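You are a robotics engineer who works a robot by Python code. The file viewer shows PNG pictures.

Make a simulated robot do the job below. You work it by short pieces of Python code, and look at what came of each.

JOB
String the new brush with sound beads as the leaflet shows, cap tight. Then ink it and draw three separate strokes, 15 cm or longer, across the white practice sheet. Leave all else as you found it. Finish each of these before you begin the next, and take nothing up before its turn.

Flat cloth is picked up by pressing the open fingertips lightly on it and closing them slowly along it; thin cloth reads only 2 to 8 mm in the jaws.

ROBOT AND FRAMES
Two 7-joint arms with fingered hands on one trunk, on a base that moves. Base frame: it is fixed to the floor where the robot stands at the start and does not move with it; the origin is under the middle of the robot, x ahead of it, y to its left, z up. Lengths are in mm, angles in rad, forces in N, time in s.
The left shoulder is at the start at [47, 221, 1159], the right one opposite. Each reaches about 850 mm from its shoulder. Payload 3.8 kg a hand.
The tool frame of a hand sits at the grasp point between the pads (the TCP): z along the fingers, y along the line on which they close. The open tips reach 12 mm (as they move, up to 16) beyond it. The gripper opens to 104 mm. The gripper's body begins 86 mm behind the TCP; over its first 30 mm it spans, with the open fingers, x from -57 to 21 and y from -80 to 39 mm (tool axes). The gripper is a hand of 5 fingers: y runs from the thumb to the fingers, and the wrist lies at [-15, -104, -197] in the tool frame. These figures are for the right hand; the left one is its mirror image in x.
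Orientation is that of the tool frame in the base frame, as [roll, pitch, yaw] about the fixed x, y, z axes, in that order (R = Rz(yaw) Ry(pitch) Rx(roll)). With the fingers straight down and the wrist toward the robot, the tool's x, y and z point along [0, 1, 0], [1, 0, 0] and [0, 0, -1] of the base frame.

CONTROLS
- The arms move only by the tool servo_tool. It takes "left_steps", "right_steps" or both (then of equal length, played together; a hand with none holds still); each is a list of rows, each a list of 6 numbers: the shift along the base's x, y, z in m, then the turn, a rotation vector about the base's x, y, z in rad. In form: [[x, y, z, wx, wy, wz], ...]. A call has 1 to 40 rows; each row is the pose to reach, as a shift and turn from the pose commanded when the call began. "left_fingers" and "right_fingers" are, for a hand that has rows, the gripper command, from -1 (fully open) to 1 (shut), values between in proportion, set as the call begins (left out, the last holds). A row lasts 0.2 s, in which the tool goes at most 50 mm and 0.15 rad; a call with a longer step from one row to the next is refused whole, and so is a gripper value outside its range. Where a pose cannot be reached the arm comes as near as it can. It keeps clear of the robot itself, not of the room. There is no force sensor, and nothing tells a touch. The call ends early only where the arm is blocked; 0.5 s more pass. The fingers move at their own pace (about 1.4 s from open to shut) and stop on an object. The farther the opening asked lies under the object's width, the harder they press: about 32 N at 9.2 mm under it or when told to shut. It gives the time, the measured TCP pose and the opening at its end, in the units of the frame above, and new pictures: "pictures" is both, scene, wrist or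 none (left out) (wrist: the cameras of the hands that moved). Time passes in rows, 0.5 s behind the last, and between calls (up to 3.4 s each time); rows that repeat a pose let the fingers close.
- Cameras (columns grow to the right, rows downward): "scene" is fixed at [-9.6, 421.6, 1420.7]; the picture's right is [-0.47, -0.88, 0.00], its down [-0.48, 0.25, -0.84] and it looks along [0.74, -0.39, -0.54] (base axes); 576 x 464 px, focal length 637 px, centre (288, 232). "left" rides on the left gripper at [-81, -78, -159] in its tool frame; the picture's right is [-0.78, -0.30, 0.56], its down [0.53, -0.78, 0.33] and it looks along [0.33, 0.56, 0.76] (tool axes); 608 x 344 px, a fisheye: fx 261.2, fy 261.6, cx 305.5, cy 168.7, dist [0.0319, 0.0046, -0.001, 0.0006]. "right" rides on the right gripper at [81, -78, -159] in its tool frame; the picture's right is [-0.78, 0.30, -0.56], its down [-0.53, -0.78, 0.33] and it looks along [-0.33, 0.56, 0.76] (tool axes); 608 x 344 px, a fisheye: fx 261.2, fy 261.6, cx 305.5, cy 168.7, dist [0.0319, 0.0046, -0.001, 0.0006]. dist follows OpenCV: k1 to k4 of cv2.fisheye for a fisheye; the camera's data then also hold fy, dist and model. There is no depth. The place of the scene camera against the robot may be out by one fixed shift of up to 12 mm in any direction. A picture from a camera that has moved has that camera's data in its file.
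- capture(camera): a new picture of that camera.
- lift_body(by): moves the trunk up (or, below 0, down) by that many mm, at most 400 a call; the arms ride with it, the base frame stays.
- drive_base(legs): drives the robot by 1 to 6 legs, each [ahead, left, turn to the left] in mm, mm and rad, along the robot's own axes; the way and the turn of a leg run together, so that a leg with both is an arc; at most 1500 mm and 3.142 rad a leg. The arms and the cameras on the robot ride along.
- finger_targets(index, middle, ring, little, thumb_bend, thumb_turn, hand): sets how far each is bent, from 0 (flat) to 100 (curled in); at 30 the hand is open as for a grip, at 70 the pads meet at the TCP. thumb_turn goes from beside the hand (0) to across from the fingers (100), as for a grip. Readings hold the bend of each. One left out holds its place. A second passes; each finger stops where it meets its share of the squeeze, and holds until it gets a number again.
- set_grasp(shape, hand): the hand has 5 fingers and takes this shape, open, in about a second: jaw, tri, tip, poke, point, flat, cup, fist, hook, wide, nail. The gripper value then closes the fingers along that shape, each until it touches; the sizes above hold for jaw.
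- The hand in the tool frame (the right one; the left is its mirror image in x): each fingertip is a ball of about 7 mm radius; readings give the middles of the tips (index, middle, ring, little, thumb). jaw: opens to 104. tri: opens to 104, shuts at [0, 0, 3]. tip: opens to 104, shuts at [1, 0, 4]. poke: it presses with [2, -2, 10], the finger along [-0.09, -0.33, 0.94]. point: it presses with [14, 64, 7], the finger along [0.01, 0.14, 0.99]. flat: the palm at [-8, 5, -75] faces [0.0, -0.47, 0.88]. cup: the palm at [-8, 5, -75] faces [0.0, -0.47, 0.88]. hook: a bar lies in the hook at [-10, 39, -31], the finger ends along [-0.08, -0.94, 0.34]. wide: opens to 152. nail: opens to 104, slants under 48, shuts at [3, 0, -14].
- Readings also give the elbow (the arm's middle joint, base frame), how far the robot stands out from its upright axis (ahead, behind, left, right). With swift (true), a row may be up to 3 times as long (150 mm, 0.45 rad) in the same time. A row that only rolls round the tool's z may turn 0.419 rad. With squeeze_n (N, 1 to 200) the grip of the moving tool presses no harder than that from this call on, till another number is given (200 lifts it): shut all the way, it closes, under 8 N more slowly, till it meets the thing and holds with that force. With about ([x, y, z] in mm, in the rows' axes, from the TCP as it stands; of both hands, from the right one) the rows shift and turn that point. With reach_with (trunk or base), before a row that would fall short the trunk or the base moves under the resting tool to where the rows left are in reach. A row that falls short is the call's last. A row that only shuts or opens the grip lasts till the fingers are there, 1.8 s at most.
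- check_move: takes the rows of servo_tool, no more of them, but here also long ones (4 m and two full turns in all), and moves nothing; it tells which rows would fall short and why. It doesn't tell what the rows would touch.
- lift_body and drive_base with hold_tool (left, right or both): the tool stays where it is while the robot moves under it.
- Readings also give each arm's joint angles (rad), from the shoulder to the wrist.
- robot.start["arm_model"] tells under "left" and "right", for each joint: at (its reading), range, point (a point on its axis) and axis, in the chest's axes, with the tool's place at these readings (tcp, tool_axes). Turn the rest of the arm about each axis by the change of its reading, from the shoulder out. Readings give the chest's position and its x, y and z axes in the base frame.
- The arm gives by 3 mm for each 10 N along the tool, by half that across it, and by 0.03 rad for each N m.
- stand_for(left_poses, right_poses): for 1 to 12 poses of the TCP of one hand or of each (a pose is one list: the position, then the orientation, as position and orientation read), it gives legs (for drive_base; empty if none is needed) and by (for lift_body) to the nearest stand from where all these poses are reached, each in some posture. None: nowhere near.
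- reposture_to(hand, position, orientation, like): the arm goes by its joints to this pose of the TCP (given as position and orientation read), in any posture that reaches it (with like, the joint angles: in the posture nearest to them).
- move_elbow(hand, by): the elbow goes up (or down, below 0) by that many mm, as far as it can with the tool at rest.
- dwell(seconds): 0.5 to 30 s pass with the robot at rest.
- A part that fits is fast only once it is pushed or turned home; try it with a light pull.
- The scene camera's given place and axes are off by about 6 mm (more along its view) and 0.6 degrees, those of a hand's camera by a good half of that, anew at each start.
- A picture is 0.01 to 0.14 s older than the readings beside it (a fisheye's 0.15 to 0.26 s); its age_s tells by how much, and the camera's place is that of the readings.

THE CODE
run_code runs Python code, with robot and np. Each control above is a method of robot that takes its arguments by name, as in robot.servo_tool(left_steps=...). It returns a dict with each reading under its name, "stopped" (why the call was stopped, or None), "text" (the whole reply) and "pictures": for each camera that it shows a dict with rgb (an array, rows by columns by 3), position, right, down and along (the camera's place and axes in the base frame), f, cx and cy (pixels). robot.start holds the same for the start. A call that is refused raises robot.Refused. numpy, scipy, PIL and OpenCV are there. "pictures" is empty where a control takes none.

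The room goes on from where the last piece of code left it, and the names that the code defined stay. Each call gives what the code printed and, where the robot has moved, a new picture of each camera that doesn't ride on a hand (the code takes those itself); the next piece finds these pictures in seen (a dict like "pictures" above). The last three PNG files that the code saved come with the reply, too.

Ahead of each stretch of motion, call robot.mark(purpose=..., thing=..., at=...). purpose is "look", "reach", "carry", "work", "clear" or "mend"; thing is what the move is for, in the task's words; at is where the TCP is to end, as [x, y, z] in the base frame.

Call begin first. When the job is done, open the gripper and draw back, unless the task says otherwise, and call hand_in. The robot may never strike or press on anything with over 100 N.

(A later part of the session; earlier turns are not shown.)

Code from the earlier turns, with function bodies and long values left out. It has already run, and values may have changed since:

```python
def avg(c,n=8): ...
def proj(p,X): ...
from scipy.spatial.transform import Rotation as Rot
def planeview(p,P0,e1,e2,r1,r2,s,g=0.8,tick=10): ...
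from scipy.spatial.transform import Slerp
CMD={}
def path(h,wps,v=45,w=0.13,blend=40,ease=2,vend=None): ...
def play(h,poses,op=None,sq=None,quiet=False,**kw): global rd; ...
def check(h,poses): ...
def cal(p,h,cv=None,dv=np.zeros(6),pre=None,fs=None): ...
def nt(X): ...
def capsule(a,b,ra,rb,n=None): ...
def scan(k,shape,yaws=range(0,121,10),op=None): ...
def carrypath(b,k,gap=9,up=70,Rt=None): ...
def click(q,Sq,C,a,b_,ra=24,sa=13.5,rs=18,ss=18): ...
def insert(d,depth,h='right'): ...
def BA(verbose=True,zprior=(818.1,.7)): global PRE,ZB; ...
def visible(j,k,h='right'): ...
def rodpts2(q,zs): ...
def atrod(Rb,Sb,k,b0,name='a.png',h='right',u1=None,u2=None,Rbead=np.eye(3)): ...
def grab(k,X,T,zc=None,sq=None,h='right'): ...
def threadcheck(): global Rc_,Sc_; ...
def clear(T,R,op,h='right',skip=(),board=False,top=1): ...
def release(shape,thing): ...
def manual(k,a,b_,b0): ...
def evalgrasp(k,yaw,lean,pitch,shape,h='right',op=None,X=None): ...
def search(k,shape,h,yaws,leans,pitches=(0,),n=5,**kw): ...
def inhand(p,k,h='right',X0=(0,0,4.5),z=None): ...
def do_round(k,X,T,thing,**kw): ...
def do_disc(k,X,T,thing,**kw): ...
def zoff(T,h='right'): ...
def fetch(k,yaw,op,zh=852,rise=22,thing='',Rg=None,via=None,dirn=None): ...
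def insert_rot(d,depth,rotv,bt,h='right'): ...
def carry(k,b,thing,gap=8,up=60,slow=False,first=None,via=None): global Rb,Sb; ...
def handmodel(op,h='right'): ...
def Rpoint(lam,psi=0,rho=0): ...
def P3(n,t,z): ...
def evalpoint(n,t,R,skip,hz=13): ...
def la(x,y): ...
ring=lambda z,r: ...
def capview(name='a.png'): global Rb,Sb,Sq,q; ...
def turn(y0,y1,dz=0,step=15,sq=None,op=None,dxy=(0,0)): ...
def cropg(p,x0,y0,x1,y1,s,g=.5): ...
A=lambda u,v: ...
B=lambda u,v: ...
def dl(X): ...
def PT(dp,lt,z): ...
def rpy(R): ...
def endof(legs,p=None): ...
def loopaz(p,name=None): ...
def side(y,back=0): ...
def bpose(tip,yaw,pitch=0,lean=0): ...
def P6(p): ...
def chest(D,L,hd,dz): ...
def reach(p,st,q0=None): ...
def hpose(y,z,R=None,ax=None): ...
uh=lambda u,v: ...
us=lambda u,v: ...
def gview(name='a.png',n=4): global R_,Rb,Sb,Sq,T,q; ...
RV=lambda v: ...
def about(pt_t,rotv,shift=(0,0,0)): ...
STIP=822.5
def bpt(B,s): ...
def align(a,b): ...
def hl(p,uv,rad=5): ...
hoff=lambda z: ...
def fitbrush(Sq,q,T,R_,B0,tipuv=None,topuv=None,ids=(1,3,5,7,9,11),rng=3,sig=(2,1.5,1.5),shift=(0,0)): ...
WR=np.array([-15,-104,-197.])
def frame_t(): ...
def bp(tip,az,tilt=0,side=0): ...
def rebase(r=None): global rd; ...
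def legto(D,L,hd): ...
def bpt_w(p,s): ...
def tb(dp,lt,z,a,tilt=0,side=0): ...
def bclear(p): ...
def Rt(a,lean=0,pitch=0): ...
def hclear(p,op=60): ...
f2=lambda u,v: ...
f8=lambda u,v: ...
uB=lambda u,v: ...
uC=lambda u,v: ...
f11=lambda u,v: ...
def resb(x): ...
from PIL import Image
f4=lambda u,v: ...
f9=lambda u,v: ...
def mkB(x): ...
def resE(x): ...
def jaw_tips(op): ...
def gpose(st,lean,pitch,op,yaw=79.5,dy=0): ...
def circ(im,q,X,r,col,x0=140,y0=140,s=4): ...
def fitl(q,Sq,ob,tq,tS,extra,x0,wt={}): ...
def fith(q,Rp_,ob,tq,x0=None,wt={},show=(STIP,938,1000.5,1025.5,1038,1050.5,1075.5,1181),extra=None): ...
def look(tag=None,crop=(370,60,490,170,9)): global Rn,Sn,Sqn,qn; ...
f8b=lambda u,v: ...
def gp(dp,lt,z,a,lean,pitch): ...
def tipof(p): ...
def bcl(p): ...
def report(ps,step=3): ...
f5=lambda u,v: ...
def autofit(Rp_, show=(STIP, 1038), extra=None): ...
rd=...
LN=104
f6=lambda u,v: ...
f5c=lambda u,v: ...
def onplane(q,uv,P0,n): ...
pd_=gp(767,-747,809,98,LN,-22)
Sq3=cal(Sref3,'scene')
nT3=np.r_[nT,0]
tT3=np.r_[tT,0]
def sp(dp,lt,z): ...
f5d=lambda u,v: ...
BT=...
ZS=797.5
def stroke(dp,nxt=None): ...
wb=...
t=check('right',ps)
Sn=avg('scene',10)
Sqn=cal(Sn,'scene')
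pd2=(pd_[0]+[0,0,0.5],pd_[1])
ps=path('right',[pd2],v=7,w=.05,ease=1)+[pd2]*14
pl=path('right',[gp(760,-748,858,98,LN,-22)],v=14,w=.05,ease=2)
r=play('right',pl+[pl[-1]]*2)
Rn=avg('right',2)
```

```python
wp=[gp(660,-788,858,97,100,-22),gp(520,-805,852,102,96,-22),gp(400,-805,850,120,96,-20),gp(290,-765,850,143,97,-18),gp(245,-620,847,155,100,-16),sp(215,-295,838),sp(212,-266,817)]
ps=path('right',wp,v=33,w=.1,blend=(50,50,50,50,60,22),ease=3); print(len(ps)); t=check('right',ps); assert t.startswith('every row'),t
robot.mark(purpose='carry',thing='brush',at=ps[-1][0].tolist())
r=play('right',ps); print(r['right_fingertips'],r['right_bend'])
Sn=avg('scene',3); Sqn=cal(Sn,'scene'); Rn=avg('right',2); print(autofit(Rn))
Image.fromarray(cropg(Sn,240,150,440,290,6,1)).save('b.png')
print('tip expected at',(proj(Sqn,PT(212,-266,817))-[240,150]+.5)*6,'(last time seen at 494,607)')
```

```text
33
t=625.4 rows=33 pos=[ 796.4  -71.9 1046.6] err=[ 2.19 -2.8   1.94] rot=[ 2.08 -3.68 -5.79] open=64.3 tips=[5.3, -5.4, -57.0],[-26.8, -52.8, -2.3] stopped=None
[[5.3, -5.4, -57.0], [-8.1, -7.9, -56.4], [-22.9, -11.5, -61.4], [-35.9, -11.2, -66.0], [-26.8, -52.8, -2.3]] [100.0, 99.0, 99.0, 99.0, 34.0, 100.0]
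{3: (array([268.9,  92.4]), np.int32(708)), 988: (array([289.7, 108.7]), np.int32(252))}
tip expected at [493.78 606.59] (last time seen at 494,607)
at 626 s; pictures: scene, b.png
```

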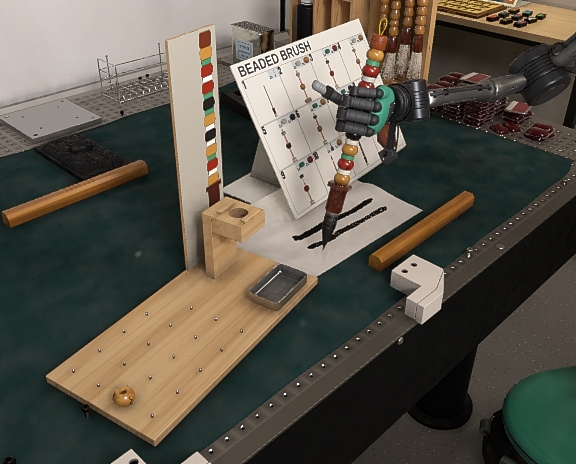

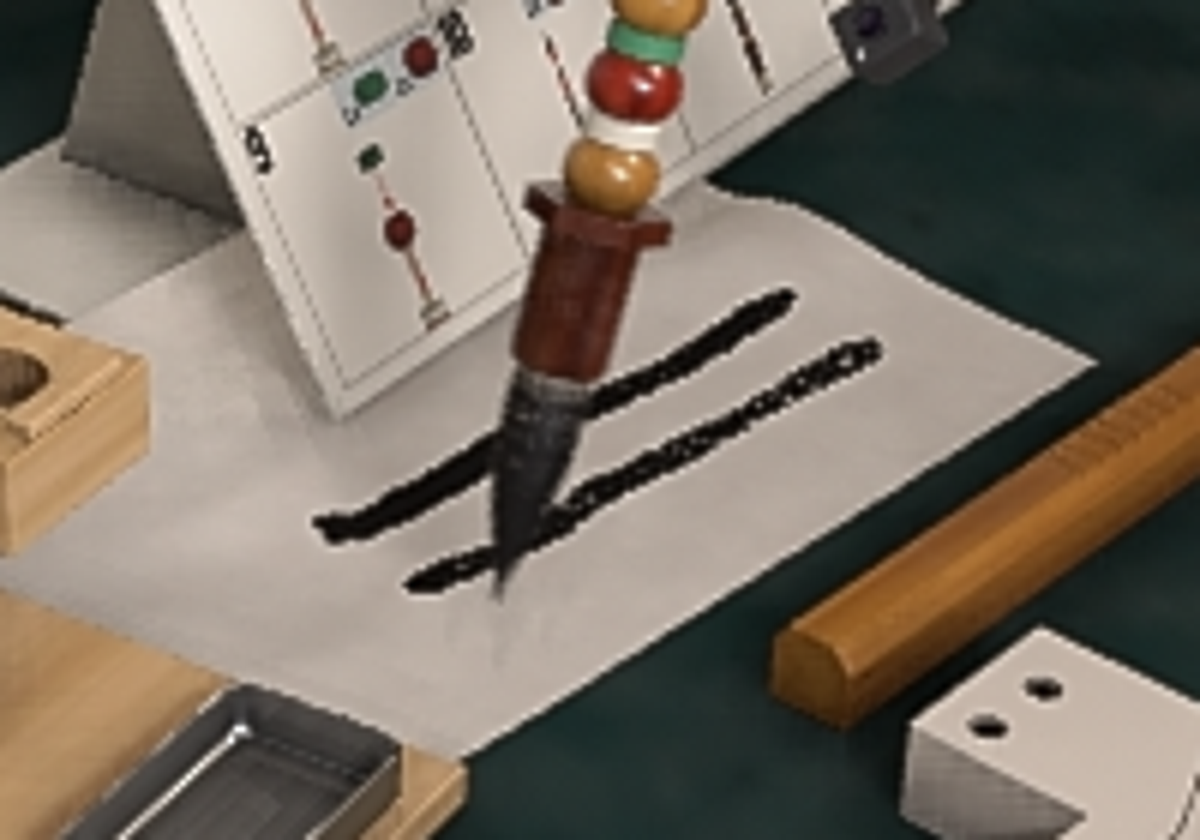

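```python
ps=path('right',[sp(212,-270,803),sp(212,-282,ZS),sp(212,-484,ZS),sp(212,-494,812),sp(213,-496,838)],v=13,w=.05,blend=(4,5,5,6),ease=2)
robot.mark(purpose='work',thing='third stroke on the practice sheet',at=ps[-1][0].tolist())
r=play('right',ps); print(r['right_fingertips'],r['right_bend'])
Sn=avg('scene',5); Sqn=cal(Sn,'scene'); Rn=avg('right',2); print(autofit(Rn))
Image.fromarray(cropg(Sn,240,150,440,290,6,1)).save('b.png')
Image.fromarray(planeview(Sqn,PT(0,0,802),-tT3,nT3,(230,540),(170,320),3.7,g=1,tick=25)).save('a.png')
```

```text
t=631.1 rows=23 pos=[ 860.4 -288.8 1066.4] err=[0.68 0.77 0.74] rot=[ 0.13 -3.1  -5.74] open=64.2 tips=[6.5, -5.1, -57.0],[-26.8, -52.8, -2.3] stopped=None
[[6.5, -5.1, -57.0], [-8.1, -7.9, -56.4], [-24.7, -11.8, -59.1], [-35.9, -11.2, -66.0], [-26.8, -52.8, -2.3]] [99.0, 99.0, 98.0, 99.0, 34.0, 100.0]
{3: (array([269.6,  92.9]), np.int32(699)), 988: (array([289.5, 109.3]), np.int32(224))}
at 632 s; pictures: scene, b.png, a.png
```

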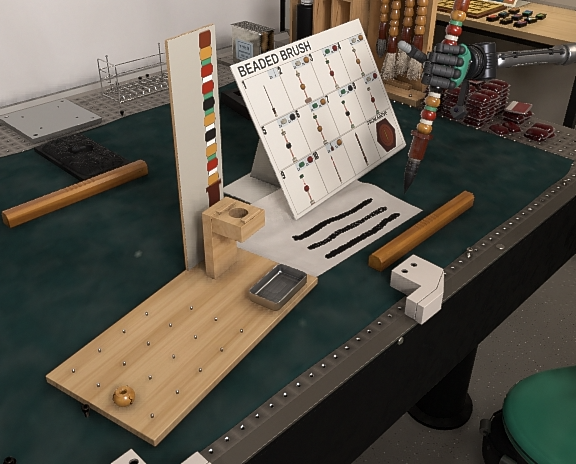

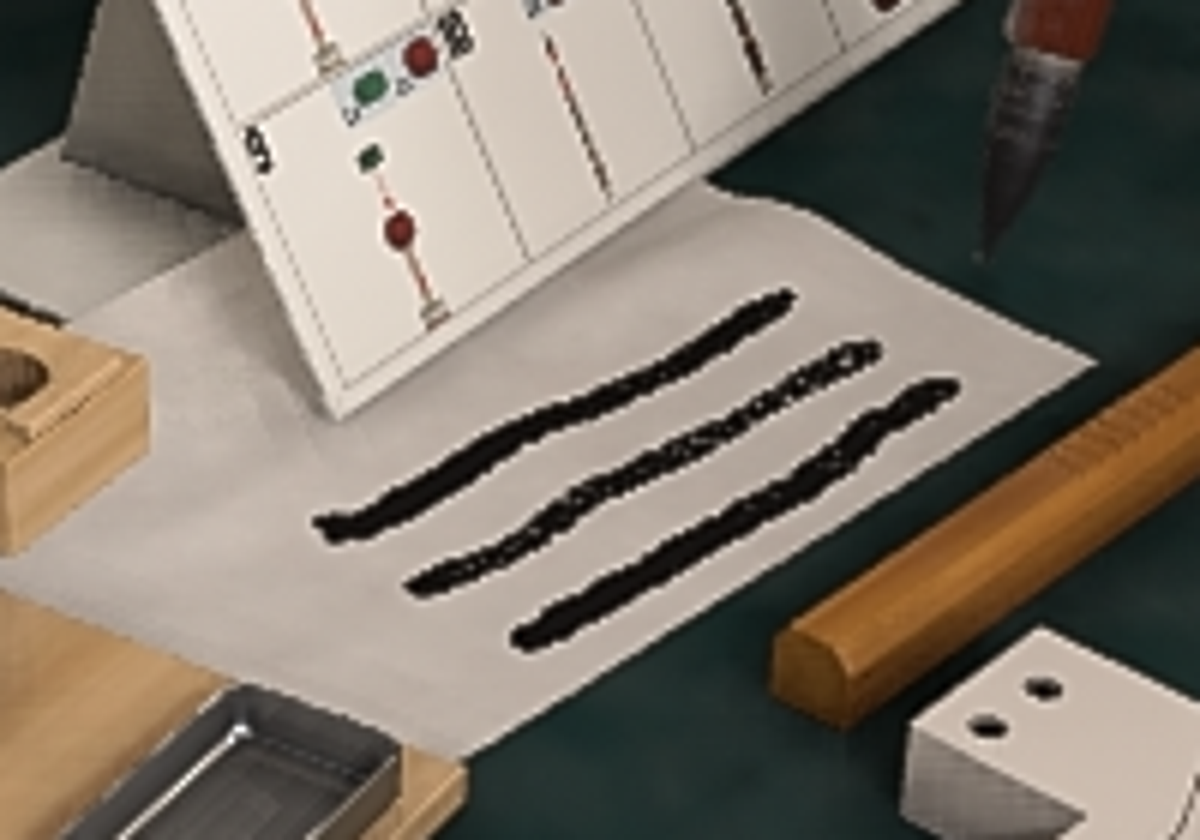

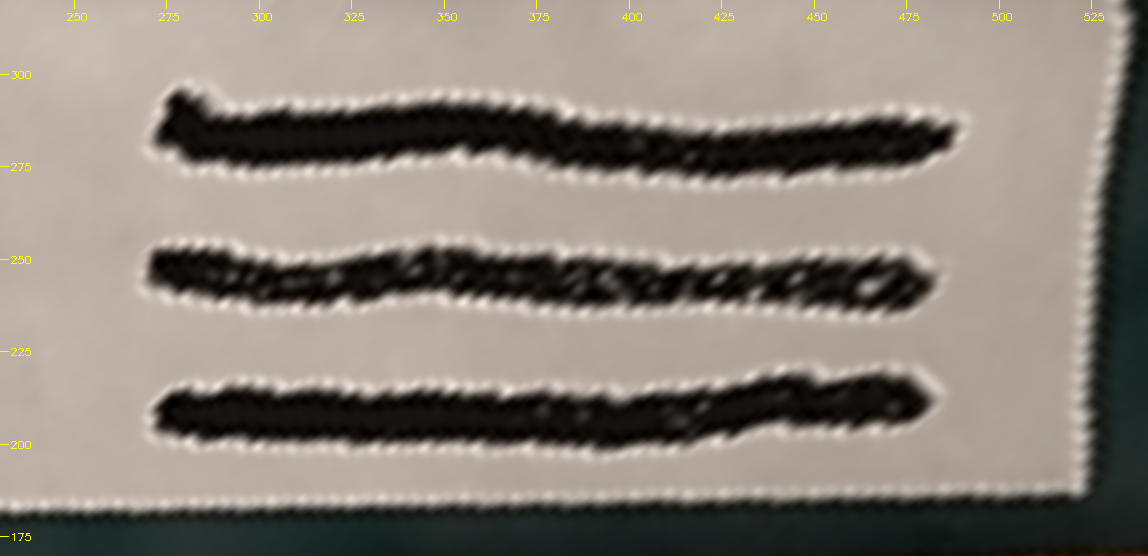

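```python
HOLE=np.array([745.3,92.0]); nb=np.array([np.cos(np.radians(27.3)),np.sin(np.radians(27.3)),0]); tb_=np.array([-nb[1],nb[0],0])
Pb=np.r_[HOLE,0]+76*nb
for uv in [(336,80),(428,48),(372,540),(447,395)]:
    X=onplane(Sq3,f2(*uv),Pb,nb); print(uv,'along board',round((X-Pb)@tb_,1),'z',round(X[2]))
print('hole',dl(np.r_[HOLE,935]),proj(Sq3,np.r_[HOLE,935])*2+.5)
def vp(tip,zaz):
    # brush upright, hand z at table azimuth zaz
    R=Rt(zaz+90,90,0); a=R@BT[1]; ax=np.cross(a,[0,0,1.]); R=RV(ax/np.linalg.norm(ax)*np.arcsin(np.linalg.norm(ax)))@R
    return (np.asarray(tip,float)-R@bpt(BT,STIP),R)
def P6_(p): return p[0].tolist()+Rot.from_matrix(p[1]).as_euler('xyz').tolist()
for zaz in (60,75,90,100):
    pa,pb=vp(np.r_[HOLE,955],zaz),vp(np.r_[HOLE,823],zaz)
    s_=robot.stand_for(right_poses=[P6_(pa),P6_(pb)])
    print(zaz,'wrist',dl(pb[0]+pb[1]@WR).round(0),hclear(pb,50)[0],{k:s_[k] for k in s_ if k in('legs','by')},check('right',[pa,pb])[:260])
print(rd['text'])
```

```text
(336, 80) along board 36.3 z 1187
(428, 48) along board -56.0 z 1187
(372, 540) along board 43.8 z 823
(447, 395) along board -56.6 z 909
hole [ 254.16 -120.88  935.  ] [476.27 424.4 ]
60 wrist [ 284. -291. 1084.] (102, 'easel', 'cam') {'legs': [[150.0, 0.0, 0.0]], 'by': -100.0} right hand would fall short: row 1, 2 (row 1: the arm is stretched; short by 14.0 mm and 0.017 rad; the last pose is in reach with the trunk moved by -200.0 mm; with reach_with the robot looks for a place from which the rows are in reach)
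right fingertips at t
75 wrist [ 327. -277. 1084.] (66, 'easel', 'wrist') {'legs': [[225.0, 0.0, 0.0]], 'by': -100.0} right hand would fall short: row 1, 2 (row 1: the arm is stretched; short by 49.0 mm and 0.052 rad; the last pose is in reach with the trunk moved by -200.0 mm; with reach_with the robot looks for a place from which the rows are in reach)
right fingertips at t
90 wrist [ 365. -253. 1084.] (44, 'easel', 'wrist') {'legs': [[300.0, 0.0, 0.0]], 'by': 0.0} right hand would fall short: row 1, 2 (row 1: the arm is stretched; short by 82.0 mm and 0.122 rad; no clear posture reaches the last pose from here; it does with the base 71.0 mm ahead and -71.0 to the left and the trunk moved by -150.0; with reach_with the r
100 wrist [ 386. -232. 1084.] (44, 'easel', 'wrist') {'legs': [[300.0, 0.0, 0.0]], 'by': -100.0} right hand would fall short: row 1, 2 (row 1: the arm is stretched; short by 105.0 mm and 0.192 rad; no clear posture reaches the last pose from here; it does with the base 71.0 mm ahead and -71.0 to the left and the trunk moved by -300.0; with reach_with the 
clock: 631.1
left_position: [-1.4, -438.2, 1120.9]
left_orientation: [3.14, -0.004, -2.967]
left_opening: 104.9
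left_shape: fingers
left_bend: [29.0, 100.0, 100.0, 100.0, 30.0, 95.0]
left_fingertips: [[-14.4, 59.5, 4.0], [8.5, -6.8, -58.2], [25.0, -9.7, -62.8], [38.1, -10.2, -67.5], [-4.4, -60.0, 1.0]]
left_joint angles: [0.213, 1.07, 0.37, 2.108, 1.141, -1.641, 0.257]
left_elbow: [-10.7, -803.8, 1115.6]
right_position: [860.4, -288.8, 1066.4]
right_orientation: [0.247, 1.361, 1.486]
right_opening: 64.2
right_shape: fingers
right_bend: [99.0, 99.0, 98.0, 99.0, 34.0, 100.0]
right_fingertips: [[6.5, -5.1, -57.0], [-8.1, -7.9, -56.4], [-24.7, -11.8, -59.1], [-35.9, -11.2, -66.0], [-26.8, -52.8, -2.3]]
right_joint angles: [-0.777, 0.365, 0.745, 2.173, -0.447, 0.438, -0.41]
right_elbow: [844.3, -832.5, 1044.3]
right joints allow a turn about the tool's z of: [1.745, -0.524]
trunk travel left (down, up): [-312.0, 145.0]
robot x, y, heading: [475.6, -763.2, 1.804]
stands out: [495.0, 345.0, 556.0, 540.0]
chest position: [478.1, -775.0, 1241.4]
chest axes: [[-0.2328, 0.9709, -0.0563], [-0.9724, -0.2332, 0.0002], [-0.013, 0.0548, 0.9984]]
at 632 s; pictures: scene
```

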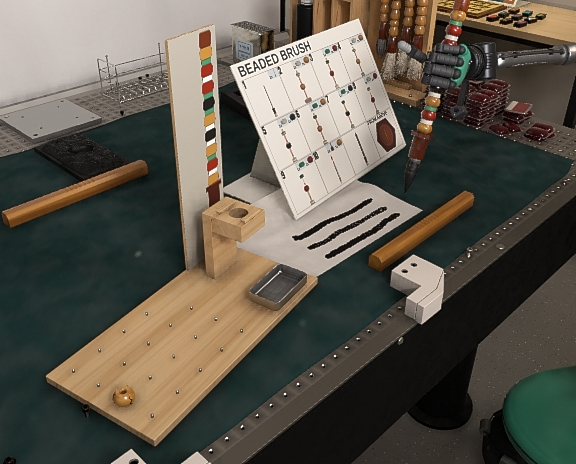

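```python
hd=1.804; ah=np.array([np.cos(hd),np.sin(hd),0])
def handpts(op,fist):
    o=op/2; S=[]
    S+=capsule((0,-o-7,3.4),(0,-o-14,-13),7.2,9.5)+capsule((0,-o-14,-13),(0,-24-o*.8,-49),9.5,11)+capsule((0,-24-o*.8,-49),(2,-33-o*.25,-72),12,18)+capsule((2,-33-o*.25,-72),(5,-28,-95),18,16)
    for x_ in(6,-11,-28,-43):
        if fist:
            for y_,z_ in[(-8,-56),(-16,-44),(-24,-24),(-20,-7),(-8,0),(5,4)]: S+=[(x_,y_,z_,9)]
        S+=capsule((x_,o+7,3.4),(x_,o+15,-7),7.2,8.5)+capsule((x_,o+15,-7),(x_,21+o*.95,-33),8.5,9.5)
    S+=capsule((-15,-50,-132),(-15,-104,-197),36,36)+capsule((-60,-104,-197),(30,-104,-197),30,30)+[(85,-85,-169,25)]
    return np.array(S,float)
def boardcl(p,op,fist=True):
    A=handpts(op,fist); P=A[:,:3]@p[1].T+p[0]-Pb; n_=P@nb; t_=P@tb_; z_=P[:,2]
    d=np.sqrt(np.maximum(np.maximum(-n_,n_-6),0)**2+np.maximum(np.maximum(t_-44,-57-t_),0)**2+np.maximum(z_-1187,0)**2)-A[:,3]; i=d.argmin(); return int(d[i]),A[i,:3].round(0).tolist()
for zaz in (70,80,90,100):
    pb=vp(np.r_[HOLE,823],zaz); print(zaz,[(op,boardcl(pb,op)) for op in(36,50,64,92)])
    for dr in (200,280):
        pp=[vp(np.r_[HOLE,955]-ah*dr,zaz),vp(np.r_[HOLE,823]-ah*dr,zaz)]; print('   ',dr,check('right',pp)[:120].split('\n')[0])
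```

```text
70 [(36, (4, [0.0, -25.0, 3.0])), (50, (-1, [0.0, -32.0, 3.0])), (64, (-7, [0.0, -39.0, 3.0])), (92, (-10, [0.0, -60.0, -28.0]))]
    200 every row is in reach
    280 every row is in reach
80 [(36, (9, [0.0, -32.0, -13.0])), (50, (3, [0.0, -39.0, -13.0])), (64, (-3, [0.0, -46.0, -13.0])), (92, (-10, [0.0, -60.0, -34.0]))]
    200 every row is in reach
    280 every row is in reach
90 [(36, (2, [-15.0, -50.0, -132.0])), (50, (2, [-15.0, -50.0, -132.0])), (64, (2, [-15.0, -50.0, -132.0])), (92, (-9, [0.0, -60.0, -23.0]))]
    200 every row is in reach
    280 every row is in reach
100 [(36, (-13, [-15.0, -53.0, -136.0])), (50, (-13, [-15.0, -53.0, -136.0])), (64, (-13, [-15.0, -53.0, -136.0])), (92, (-13, [-15.0, -53.0, -136.0]))]
    200 every row is in reach
    280 every row is in reach
at 632 s; pictures: scene
```

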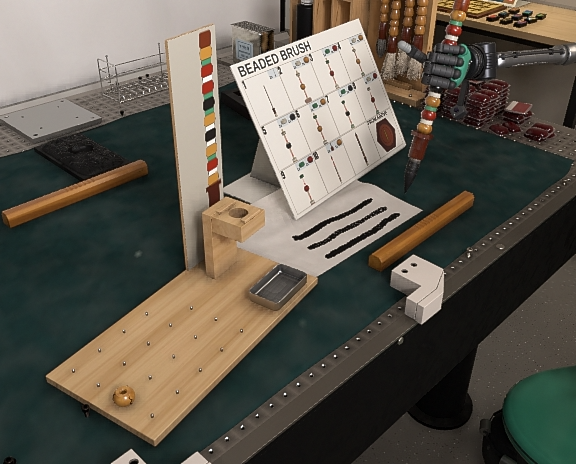

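```python
T,R=CMD['right']
robot.mark(purpose='carry',thing='brush',at=(T+ah*200).tolist())
r=robot.finger_targets(thumb_bend=50,thumb_turn=55,hand='right'); rd=r
print(r['clock'],r['right_bend'],r['right_fingertips'])
Rn=avg('right',2); print(autofit(Rn)); Image.fromarray(cropg(Rn,0,0,608,344,2,.7)).save('a.png')
```

```text
633.4 [99.0, 99.0, 98.0, 97.0, 37.0, 90.0] [[5.4, -5.5, -56.7], [-8.1, -7.9, -56.4], [-24.0, -13.3, -59.2], [-35.8, -11.3, -64.0], [24.2, -36.9, 2.1]]
{3: (array([269.6,  93.5]), np.int32(672)), 988: (array([289.8, 109.2]), np.int32(235))}
at 633 s; pictures: scene, a.png
```

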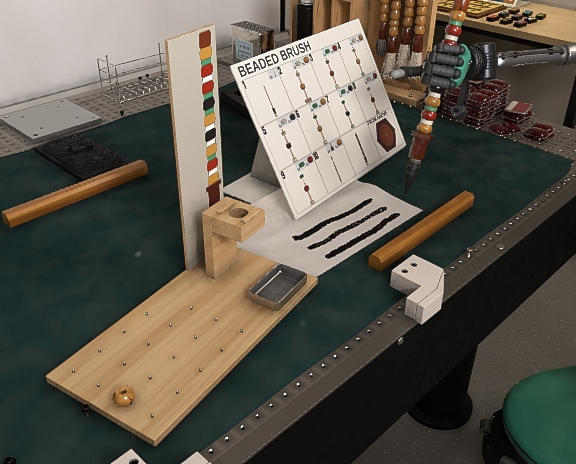

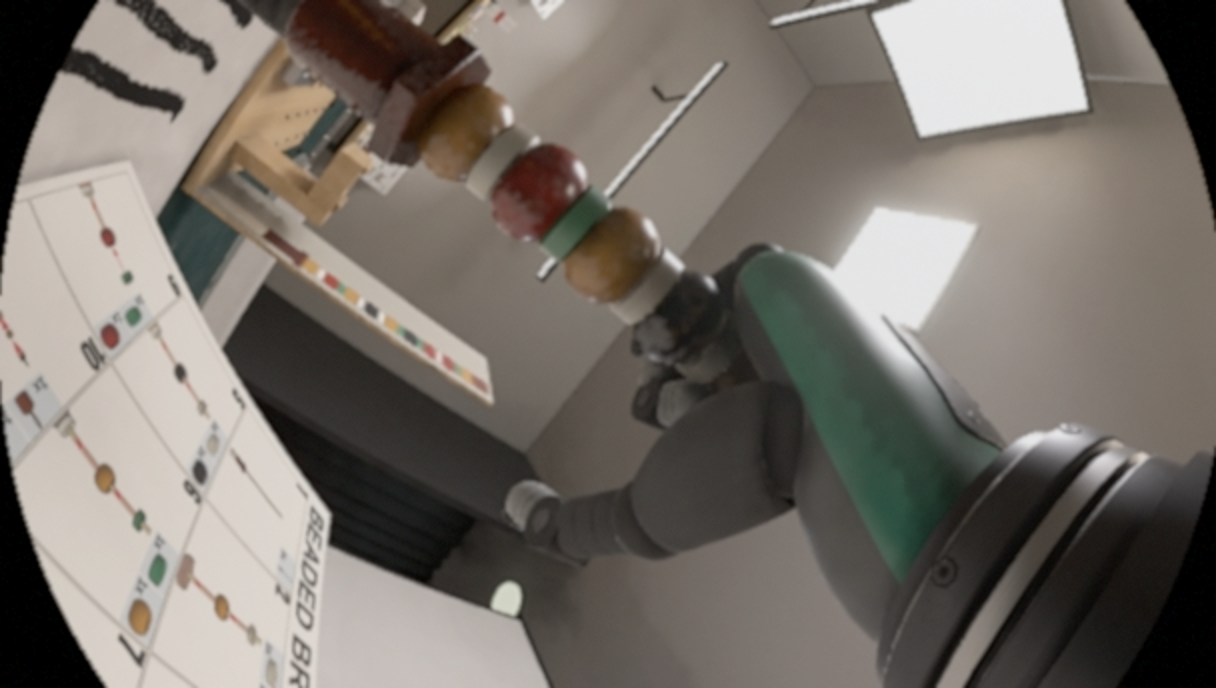

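```python
r=robot.dwell(seconds=2); rd=r; print(r['clock'],r['right_bend'],r['right_fingertips'])
Rn=avg('right',2); print(autofit(Rn)); Image.fromarray(cropg(Rn,0,0,608,344,2,.7)).save('a.png')
```

```text
635.4 [100.0, 99.0, 98.0, 97.0, 34.0, 57.0] [[5.2, -5.1, -57.5], [-9.4, -8.3, -55.7], [-24.6, -15.0, -59.1], [-35.8, -11.3, -64.0], [59.0, -33.1, -14.0]]
{3: (array([268.9,  93.8]), np.int32(714)), 988: (array([289.8, 108.7]), np.int32(196))}
at 636 s; pictures: scene, a.png
```

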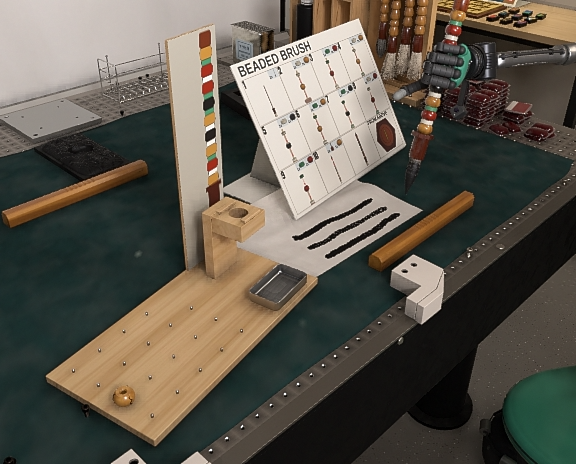

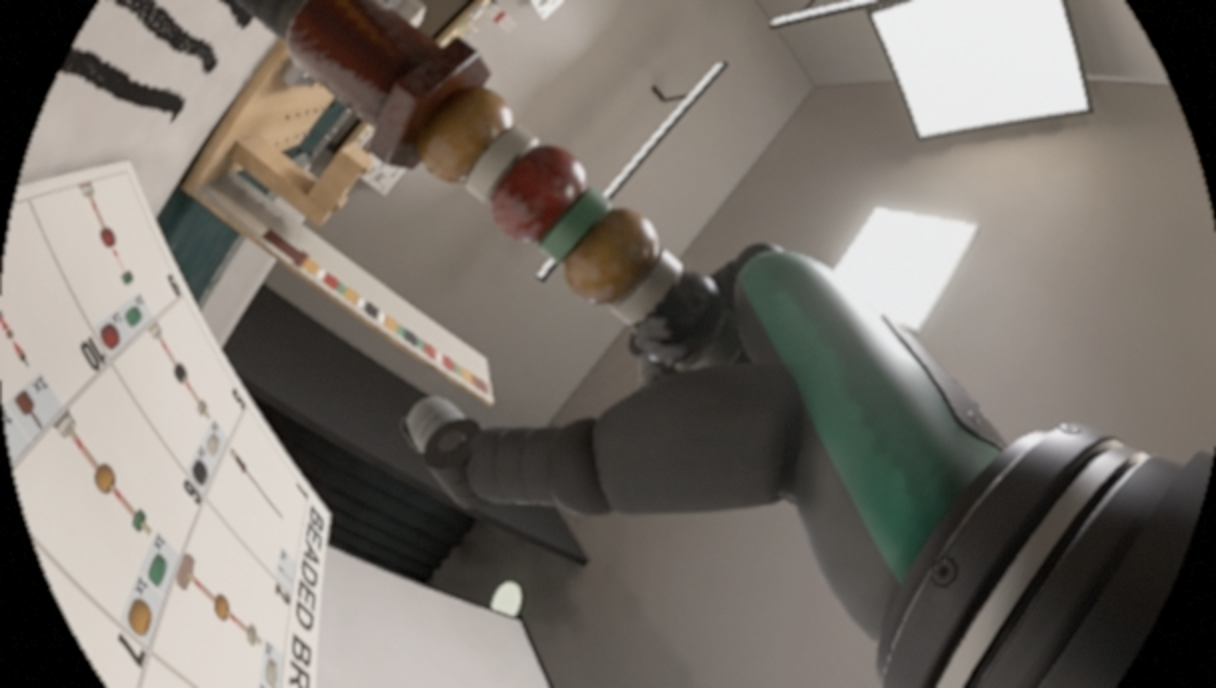

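```python
r=robot.drive_base(legs=[[200,8,0]]); rebase(r)
print(r['clock'],r['stopped'],r['right_position'],r['right_bend'],r['right_fingertips'],r['robot x, y, heading'] if 'robot x, y, heading' in r else '')
print(tipof(CMD['right']))
Rn=avg('right',3); qn=cal(Rn,'right'); Sn=avg('scene',3); Sqn=cal(Sn,'scene'); print(autofit(Rn))
Image.fromarray(cropg(Rn,0,0,608,344,2,.7)).save('a.png'); Image.fromarray(cropg(Sn,290,10,410,260,5,.8)).save('b.png')
```

```text
643.7 None [806.2, -97.7, 1067.2] [98.0, 100.0, 98.0, 97.0, 34.0, 57.0] [[7.1, -3.4, -56.5], [-8.5, -7.7, -59.8], [-24.6, -15.0, -59.1], [-37.7, -13.0, -61.6], [59.0, -33.1, -14.0]] [420.6, -568.6, 1.807]
[ 215.93 -297.    839.43]
{3: (array([270. ,  89.2]), np.int32(786)), 988: (array([292.2, 104.1]), np.int32(201))}
at 644 s; pictures: scene, a.png, b.png
```

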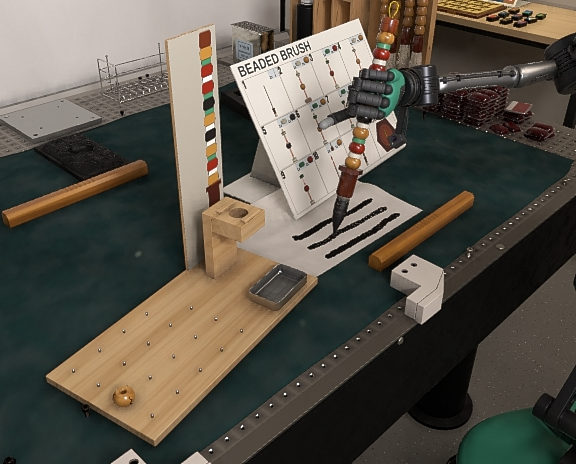

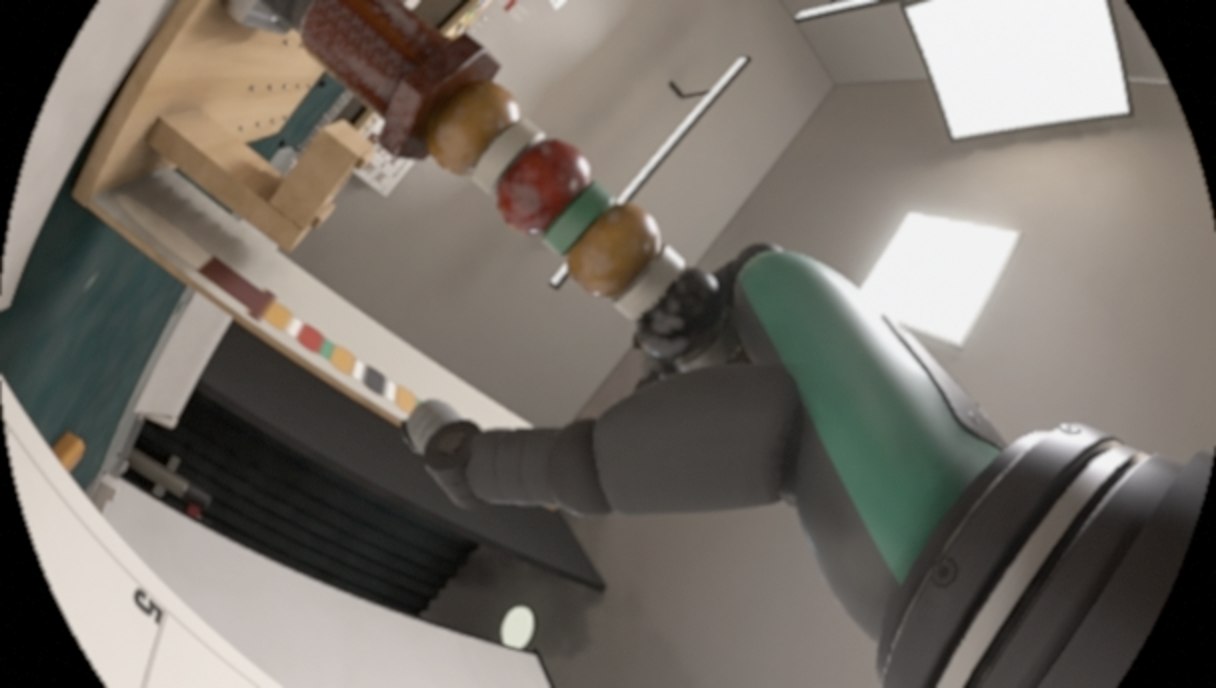

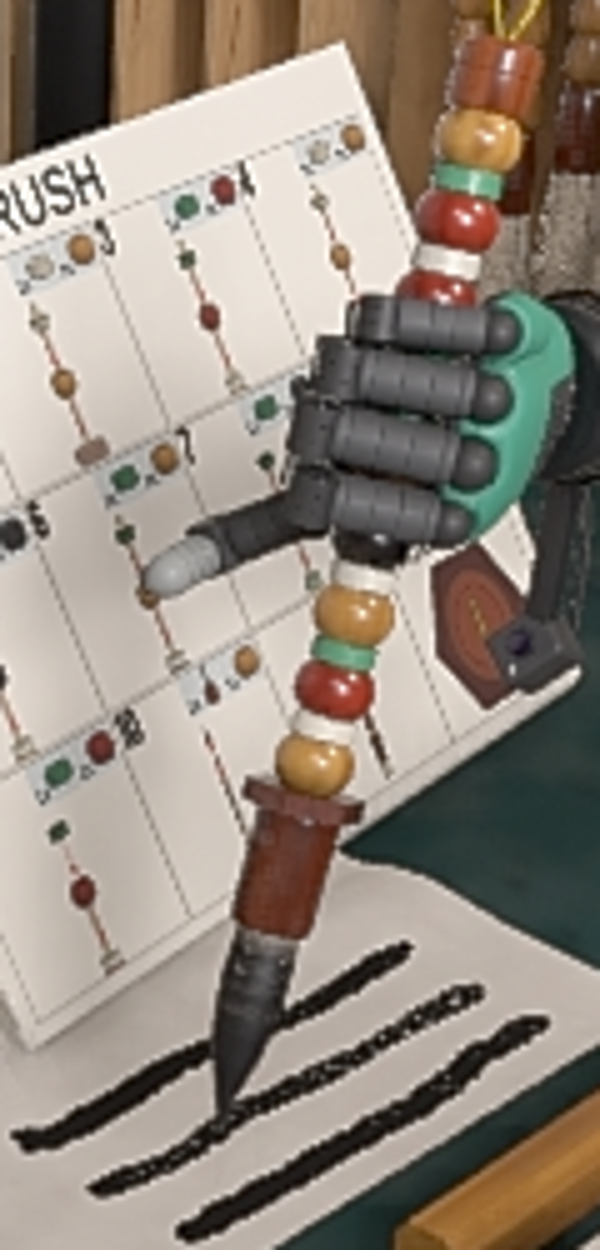

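```python
r=robot.finger_targets(thumb_bend=52,hand='right'); rd=r; print(r['clock'],r['right_bend'],r['right_fingertips'])
Rn=avg('right',3); qn=cal(Rn,'right'); Sn=avg('scene',3); Sqn=cal(Sn,'scene'); print(autofit(Rn))
Image.fromarray(cropg(Rn,0,0,608,344,2,.7)).save('a.png'); Image.fromarray(cropg(Sn,290,10,410,260,5,.8)).save('b.png')
```

```text
646.0 [95.0, 100.0, 97.0, 97.0, 34.0, 57.0] [[6.9, 0.1, -52.2], [-9.4, -6.6, -56.7], [-24.0, -14.1, -59.4], [-37.7, -13.0, -61.6], [59.0, -33.1, -14.0]]
{3: (array([271.7,  88. ]), np.int32(731)), 988: (array([292.6, 103. ]), np.int32(204))}
at 646 s; pictures: scene, a.png, b.png
```

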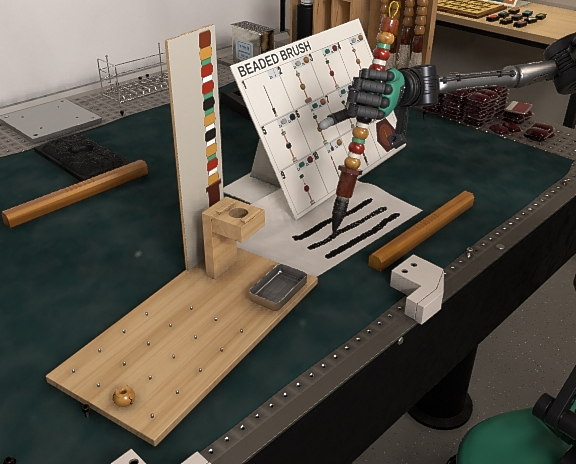

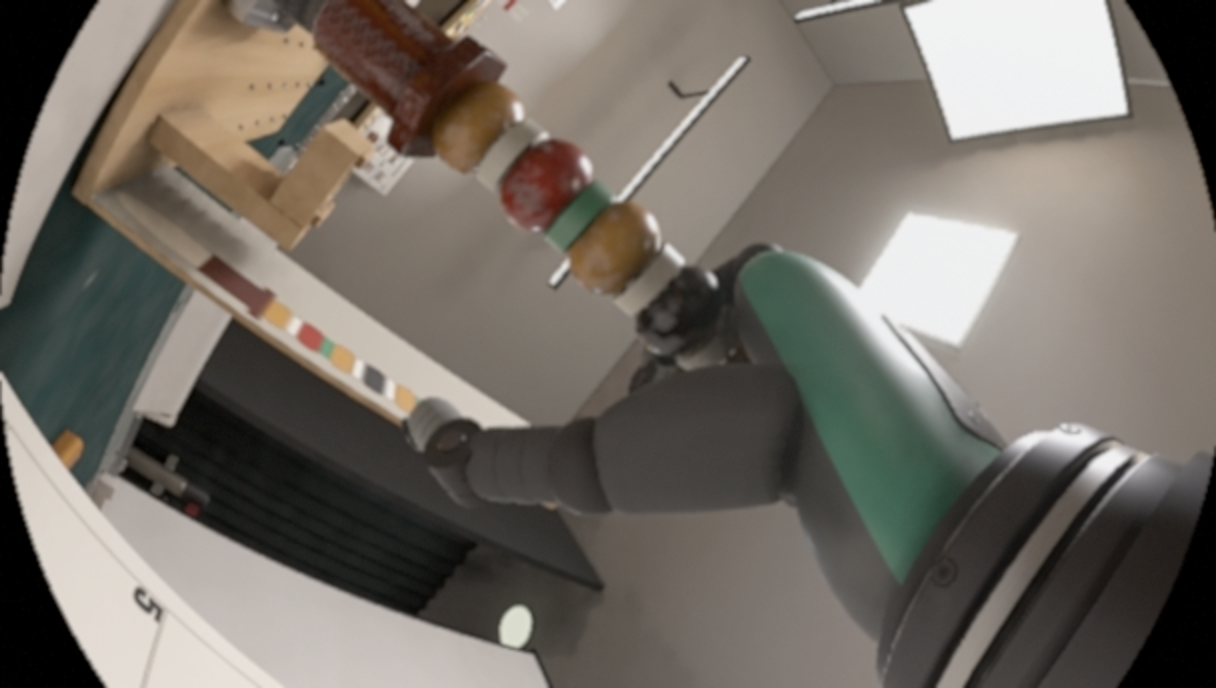

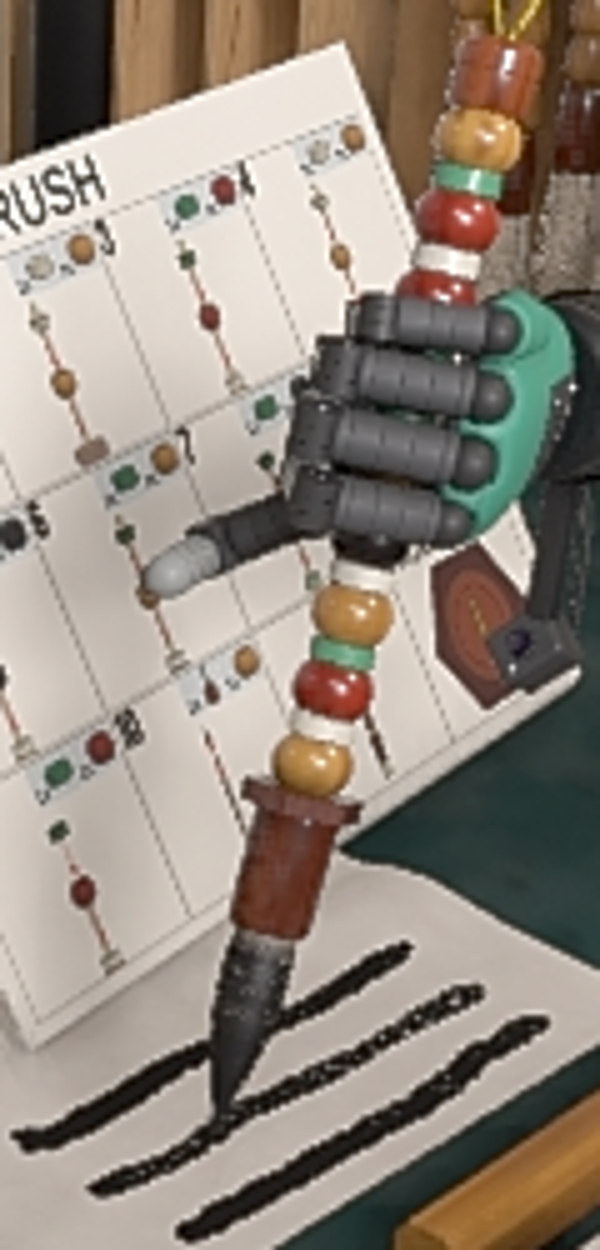

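```python
r=robot.finger_targets(index=100,middle=100,ring=100,little=100,thumb_bend=68,hand='right'); rd=r; print(r['clock'],r['right_bend'],r['right_fingertips'])
r=robot.dwell(seconds=1); rd=r; print(r['clock'],r['right_bend'],r['right_fingertips'])
Rn=avg('right',3); qn=cal(Rn,'right'); Sn=avg('scene',3); Sqn=cal(Sn,'scene'); print(autofit(Rn))
Image.fromarray(cropg(Rn,0,0,608,344,2,.7)).save('a.png'); Image.fromarray(cropg(Sn,290,10,410,260,5,.8)).save('b.png')
```

```text
647.1 [97.0, 100.0, 98.0, 97.0, 36.0, 59.0] [[4.4, -4.2, -53.5], [-9.9, -7.9, -57.8], [-24.0, -14.1, -59.4], [-37.7, -13.0, -61.6], [54.2, -8.2, -10.3]]
648.1 [97.0, 98.0, 97.0, 97.0, 36.0, 60.0] [[5.0, -4.5, -54.0], [-10.3, -5.9, -55.3], [-24.0, -14.1, -59.4], [-37.7, -13.0, -61.6], [54.0, -9.1, -10.4]]
{3: (array([268.3,  92.7]), np.int32(758)), 988: (array([290.6, 106.8]), np.int32(215))}
at 648 s; pictures: scene, a.png, b.png
```

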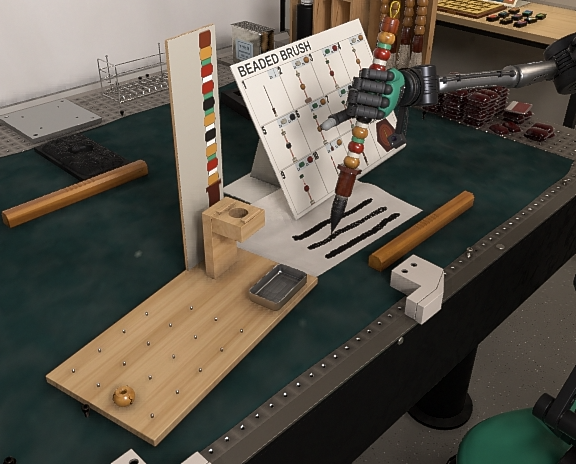

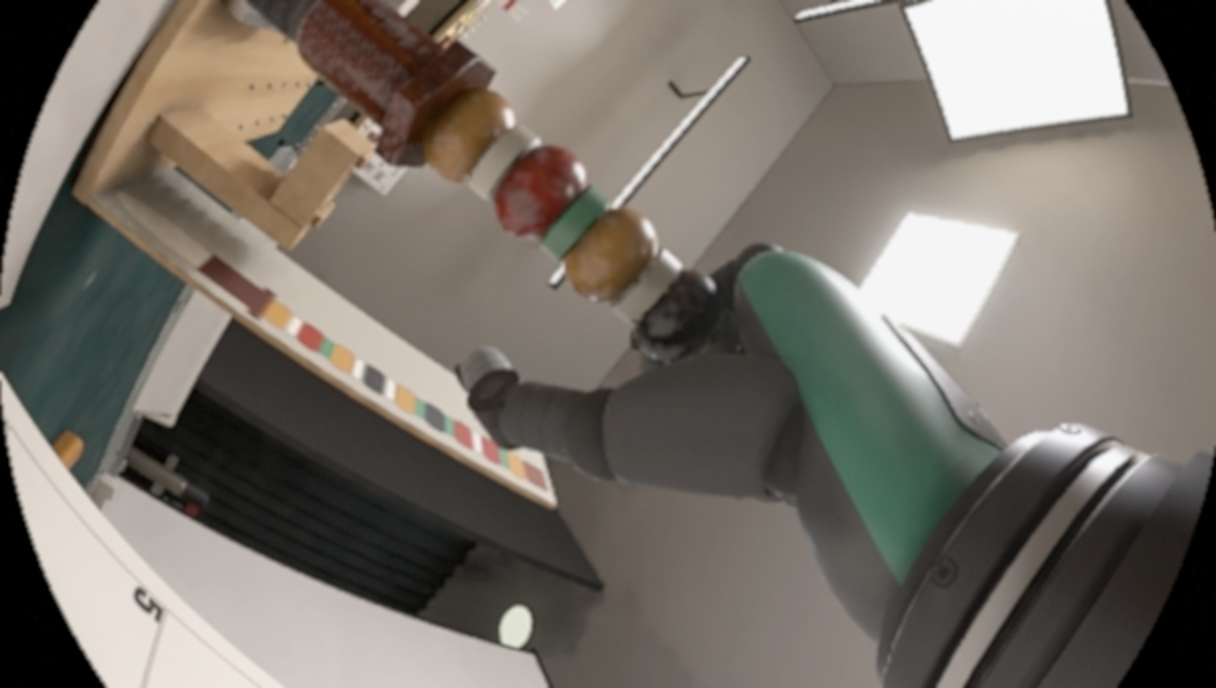

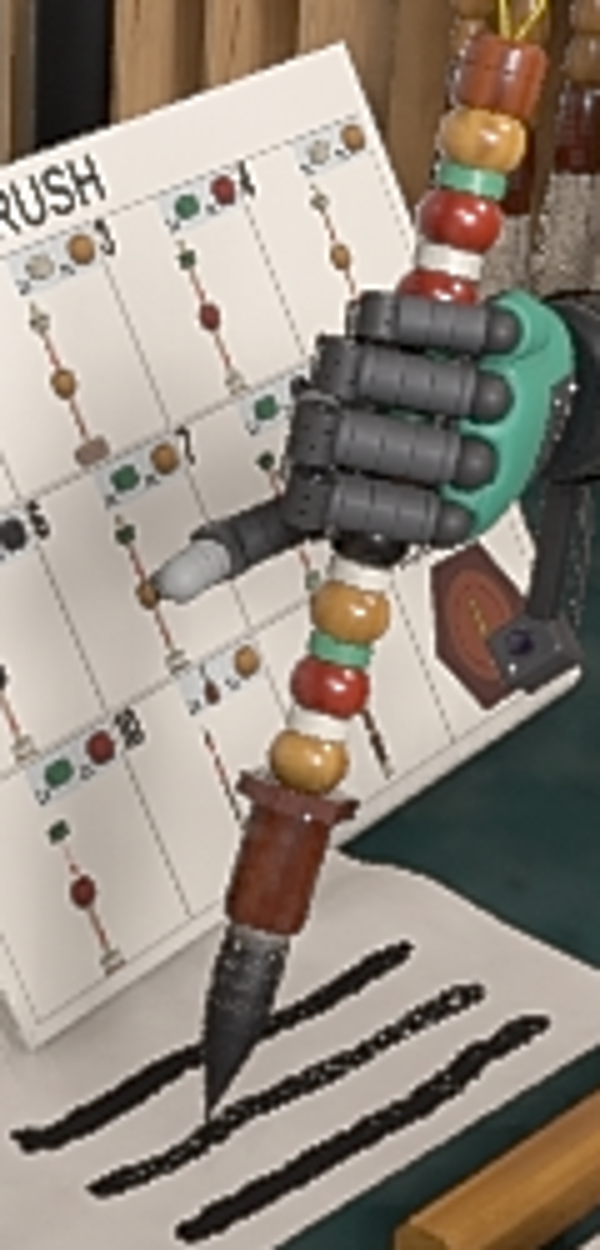

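```python
f5e=lambda u,v:(290+u/5-.4,10+v/5-.4)
ex=[(Sqn,950.5,f5e(309,760),.7),(Sqn,975.5,f5e(329,686),.7),(Sqn,1000.5,f5e(350,610),.7),(Sqn,1125.5,f5e(461,223),.7),(Sqn,1150.5,f5e(483,139),.7),(Sqn,STIP,f5e(206,1120),1)]
BT,BW=fith(qn,Rn,{1:f2(469,134),3:f2(540,192),5:f2(612,254)},None,x0=np.r_[10,7,-65,-.1,-.02],extra=ex,show=(STIP,1038,1181))
ZA=76
Rmid=Slerp([0,1],Rot.from_matrix([CMD['right'][1],vp([0,0,0],ZA)[1]]))([.7]).as_matrix()[0]
wp=[(PT(228,-262,950)-Rmid@bpt(BT,STIP),Rmid),vp(np.r_[HOLE-[2,22],966],ZA),vp(np.r_[HOLE,954],ZA)]
ps=path('right',wp,v=24,w=.08,blend=(45,14),ease=3); print(len(ps))
for p in ps[::2]+[ps[-1]]: print(tipof(p).round(0),dl(p[0]+p[1]@WR).round(0),hclear(p,0)[0],boardcl(p,0,False))
t=check('right',ps+[vp(np.r_[HOLE,821],ZA)]); print(t)
```

```text
[ 10.72  10.19 -63.96  -0.17  -0.08] [ 0.2 -0.4 -0.4  0.2 -0.8 -0.7 -0.1 -1.4  0.1 -1.4  0.2 -1.2  0.2 -2.7  0.5 -2.1 -0.1 -0. ]
822.5 tool [222.4   47.17 -47.71] table [ 211.15 -285.72  842.84]
1038 tool [ 10.72  10.19 -63.96] table [ 216.12 -361.62 1044.47]
1181 tool [-129.74  -14.35  -74.74] table [ 219.42 -411.98 1178.27]
16
[ 210. -287.  847.] [ 234. -536. 1044.] (137, 'easel', 'cam') (161, [6.0, 7.0, 3.0])
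[ 213. -282.  868.] [ 246. -519. 1078.] (142, 'easel', 'cam') (144, [6.0, 7.0, 3.0])
[ 218. -273.  903.] [ 266. -490. 1132.] (149, 'easel', 'cam') (118, [0.0, -7.0, 3.0])
[ 226. -260.  937.] [ 284. -454. 1183.] (154, 'easel', 'cam') (90, [0.0, -7.0, 3.0])
[ 233. -229.  954.] [ 298. -406. 1211.] (152, 'easel', 'cam') (64, [0.0, -7.0, 3.0])
[ 238. -190.  959.] [ 307. -356. 1222.] (145, 'easel', 'cam') (51, [0.0, -14.0, -13.0])
[ 245. -151.  965.] [ 316. -306. 1234.] (140, 'easel', 'cam') (39, [0.0, -14.0, -13.0])
[ 252. -126.  957.] [ 325. -278. 1227.] (135, 'easel', 'cam') (26, [2.0, -33.0, -72.0])
[ 254. -121.  954.] [ 327. -273. 1224.] (133, 'easel', 'cam') (23, [2.0, -33.0, -72.0])
every row is in reach
right fingertips at the last pose, as now bent (base frame): [[759.0, 103.0, 1043.0], [758.0, 103.0, 1058.0], [763.0, 101.0, 1074.0], [760.0, 98.0, 1086.0], [770.0, 144.0, 993.0]]
at 648 s; pictures: scene
```

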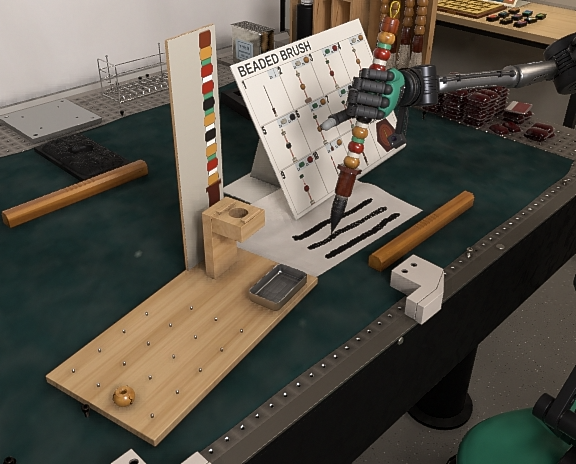

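```python
robot.mark(purpose='carry',thing='brush back to its stand',at=vp(np.r_[HOLE,823],ZA)[0].tolist())
r=play('right',ps); print(r['right_fingertips'],r['right_bend'])
Sn=avg('scene',3); Sqn=cal(Sn,'scene'); Rn=avg('right',3); qn=cal(Rn,'right'); print(autofit(Rn))
Image.fromarray(cropg(Rn,0,0,608,344,2,.7)).save('a.png'); Image.fromarray(cropg(Sn,170,0,300,250,5,.8)).save('b.png')
```

```text
t=651.9 rows=16 pos=[ 749.9  159.1 1178.2] err=[-1.41  2.16  1.24] rot=[ 8.09 -1.11 -2.19] open=53.2 tips=[2.8, -11.2, -57.2],[53.4, -6.1, -11.2] stopped=None
[[2.8, -11.2, -57.2], [-9.9, -8.7, -55.9], [-24.3, -11.1, -60.9], [-37.3, -11.1, -65.0], [53.4, -6.1, -11.2]] [100.0, 99.0, 99.0, 99.0, 37.0, 60.0]
{3: (array([261.8, 102.4]), np.int32(1001)), 988: (array([282.3, 117.8]), np.int32(447))}
at 652 s; pictures: scene, a.png, b.png
```

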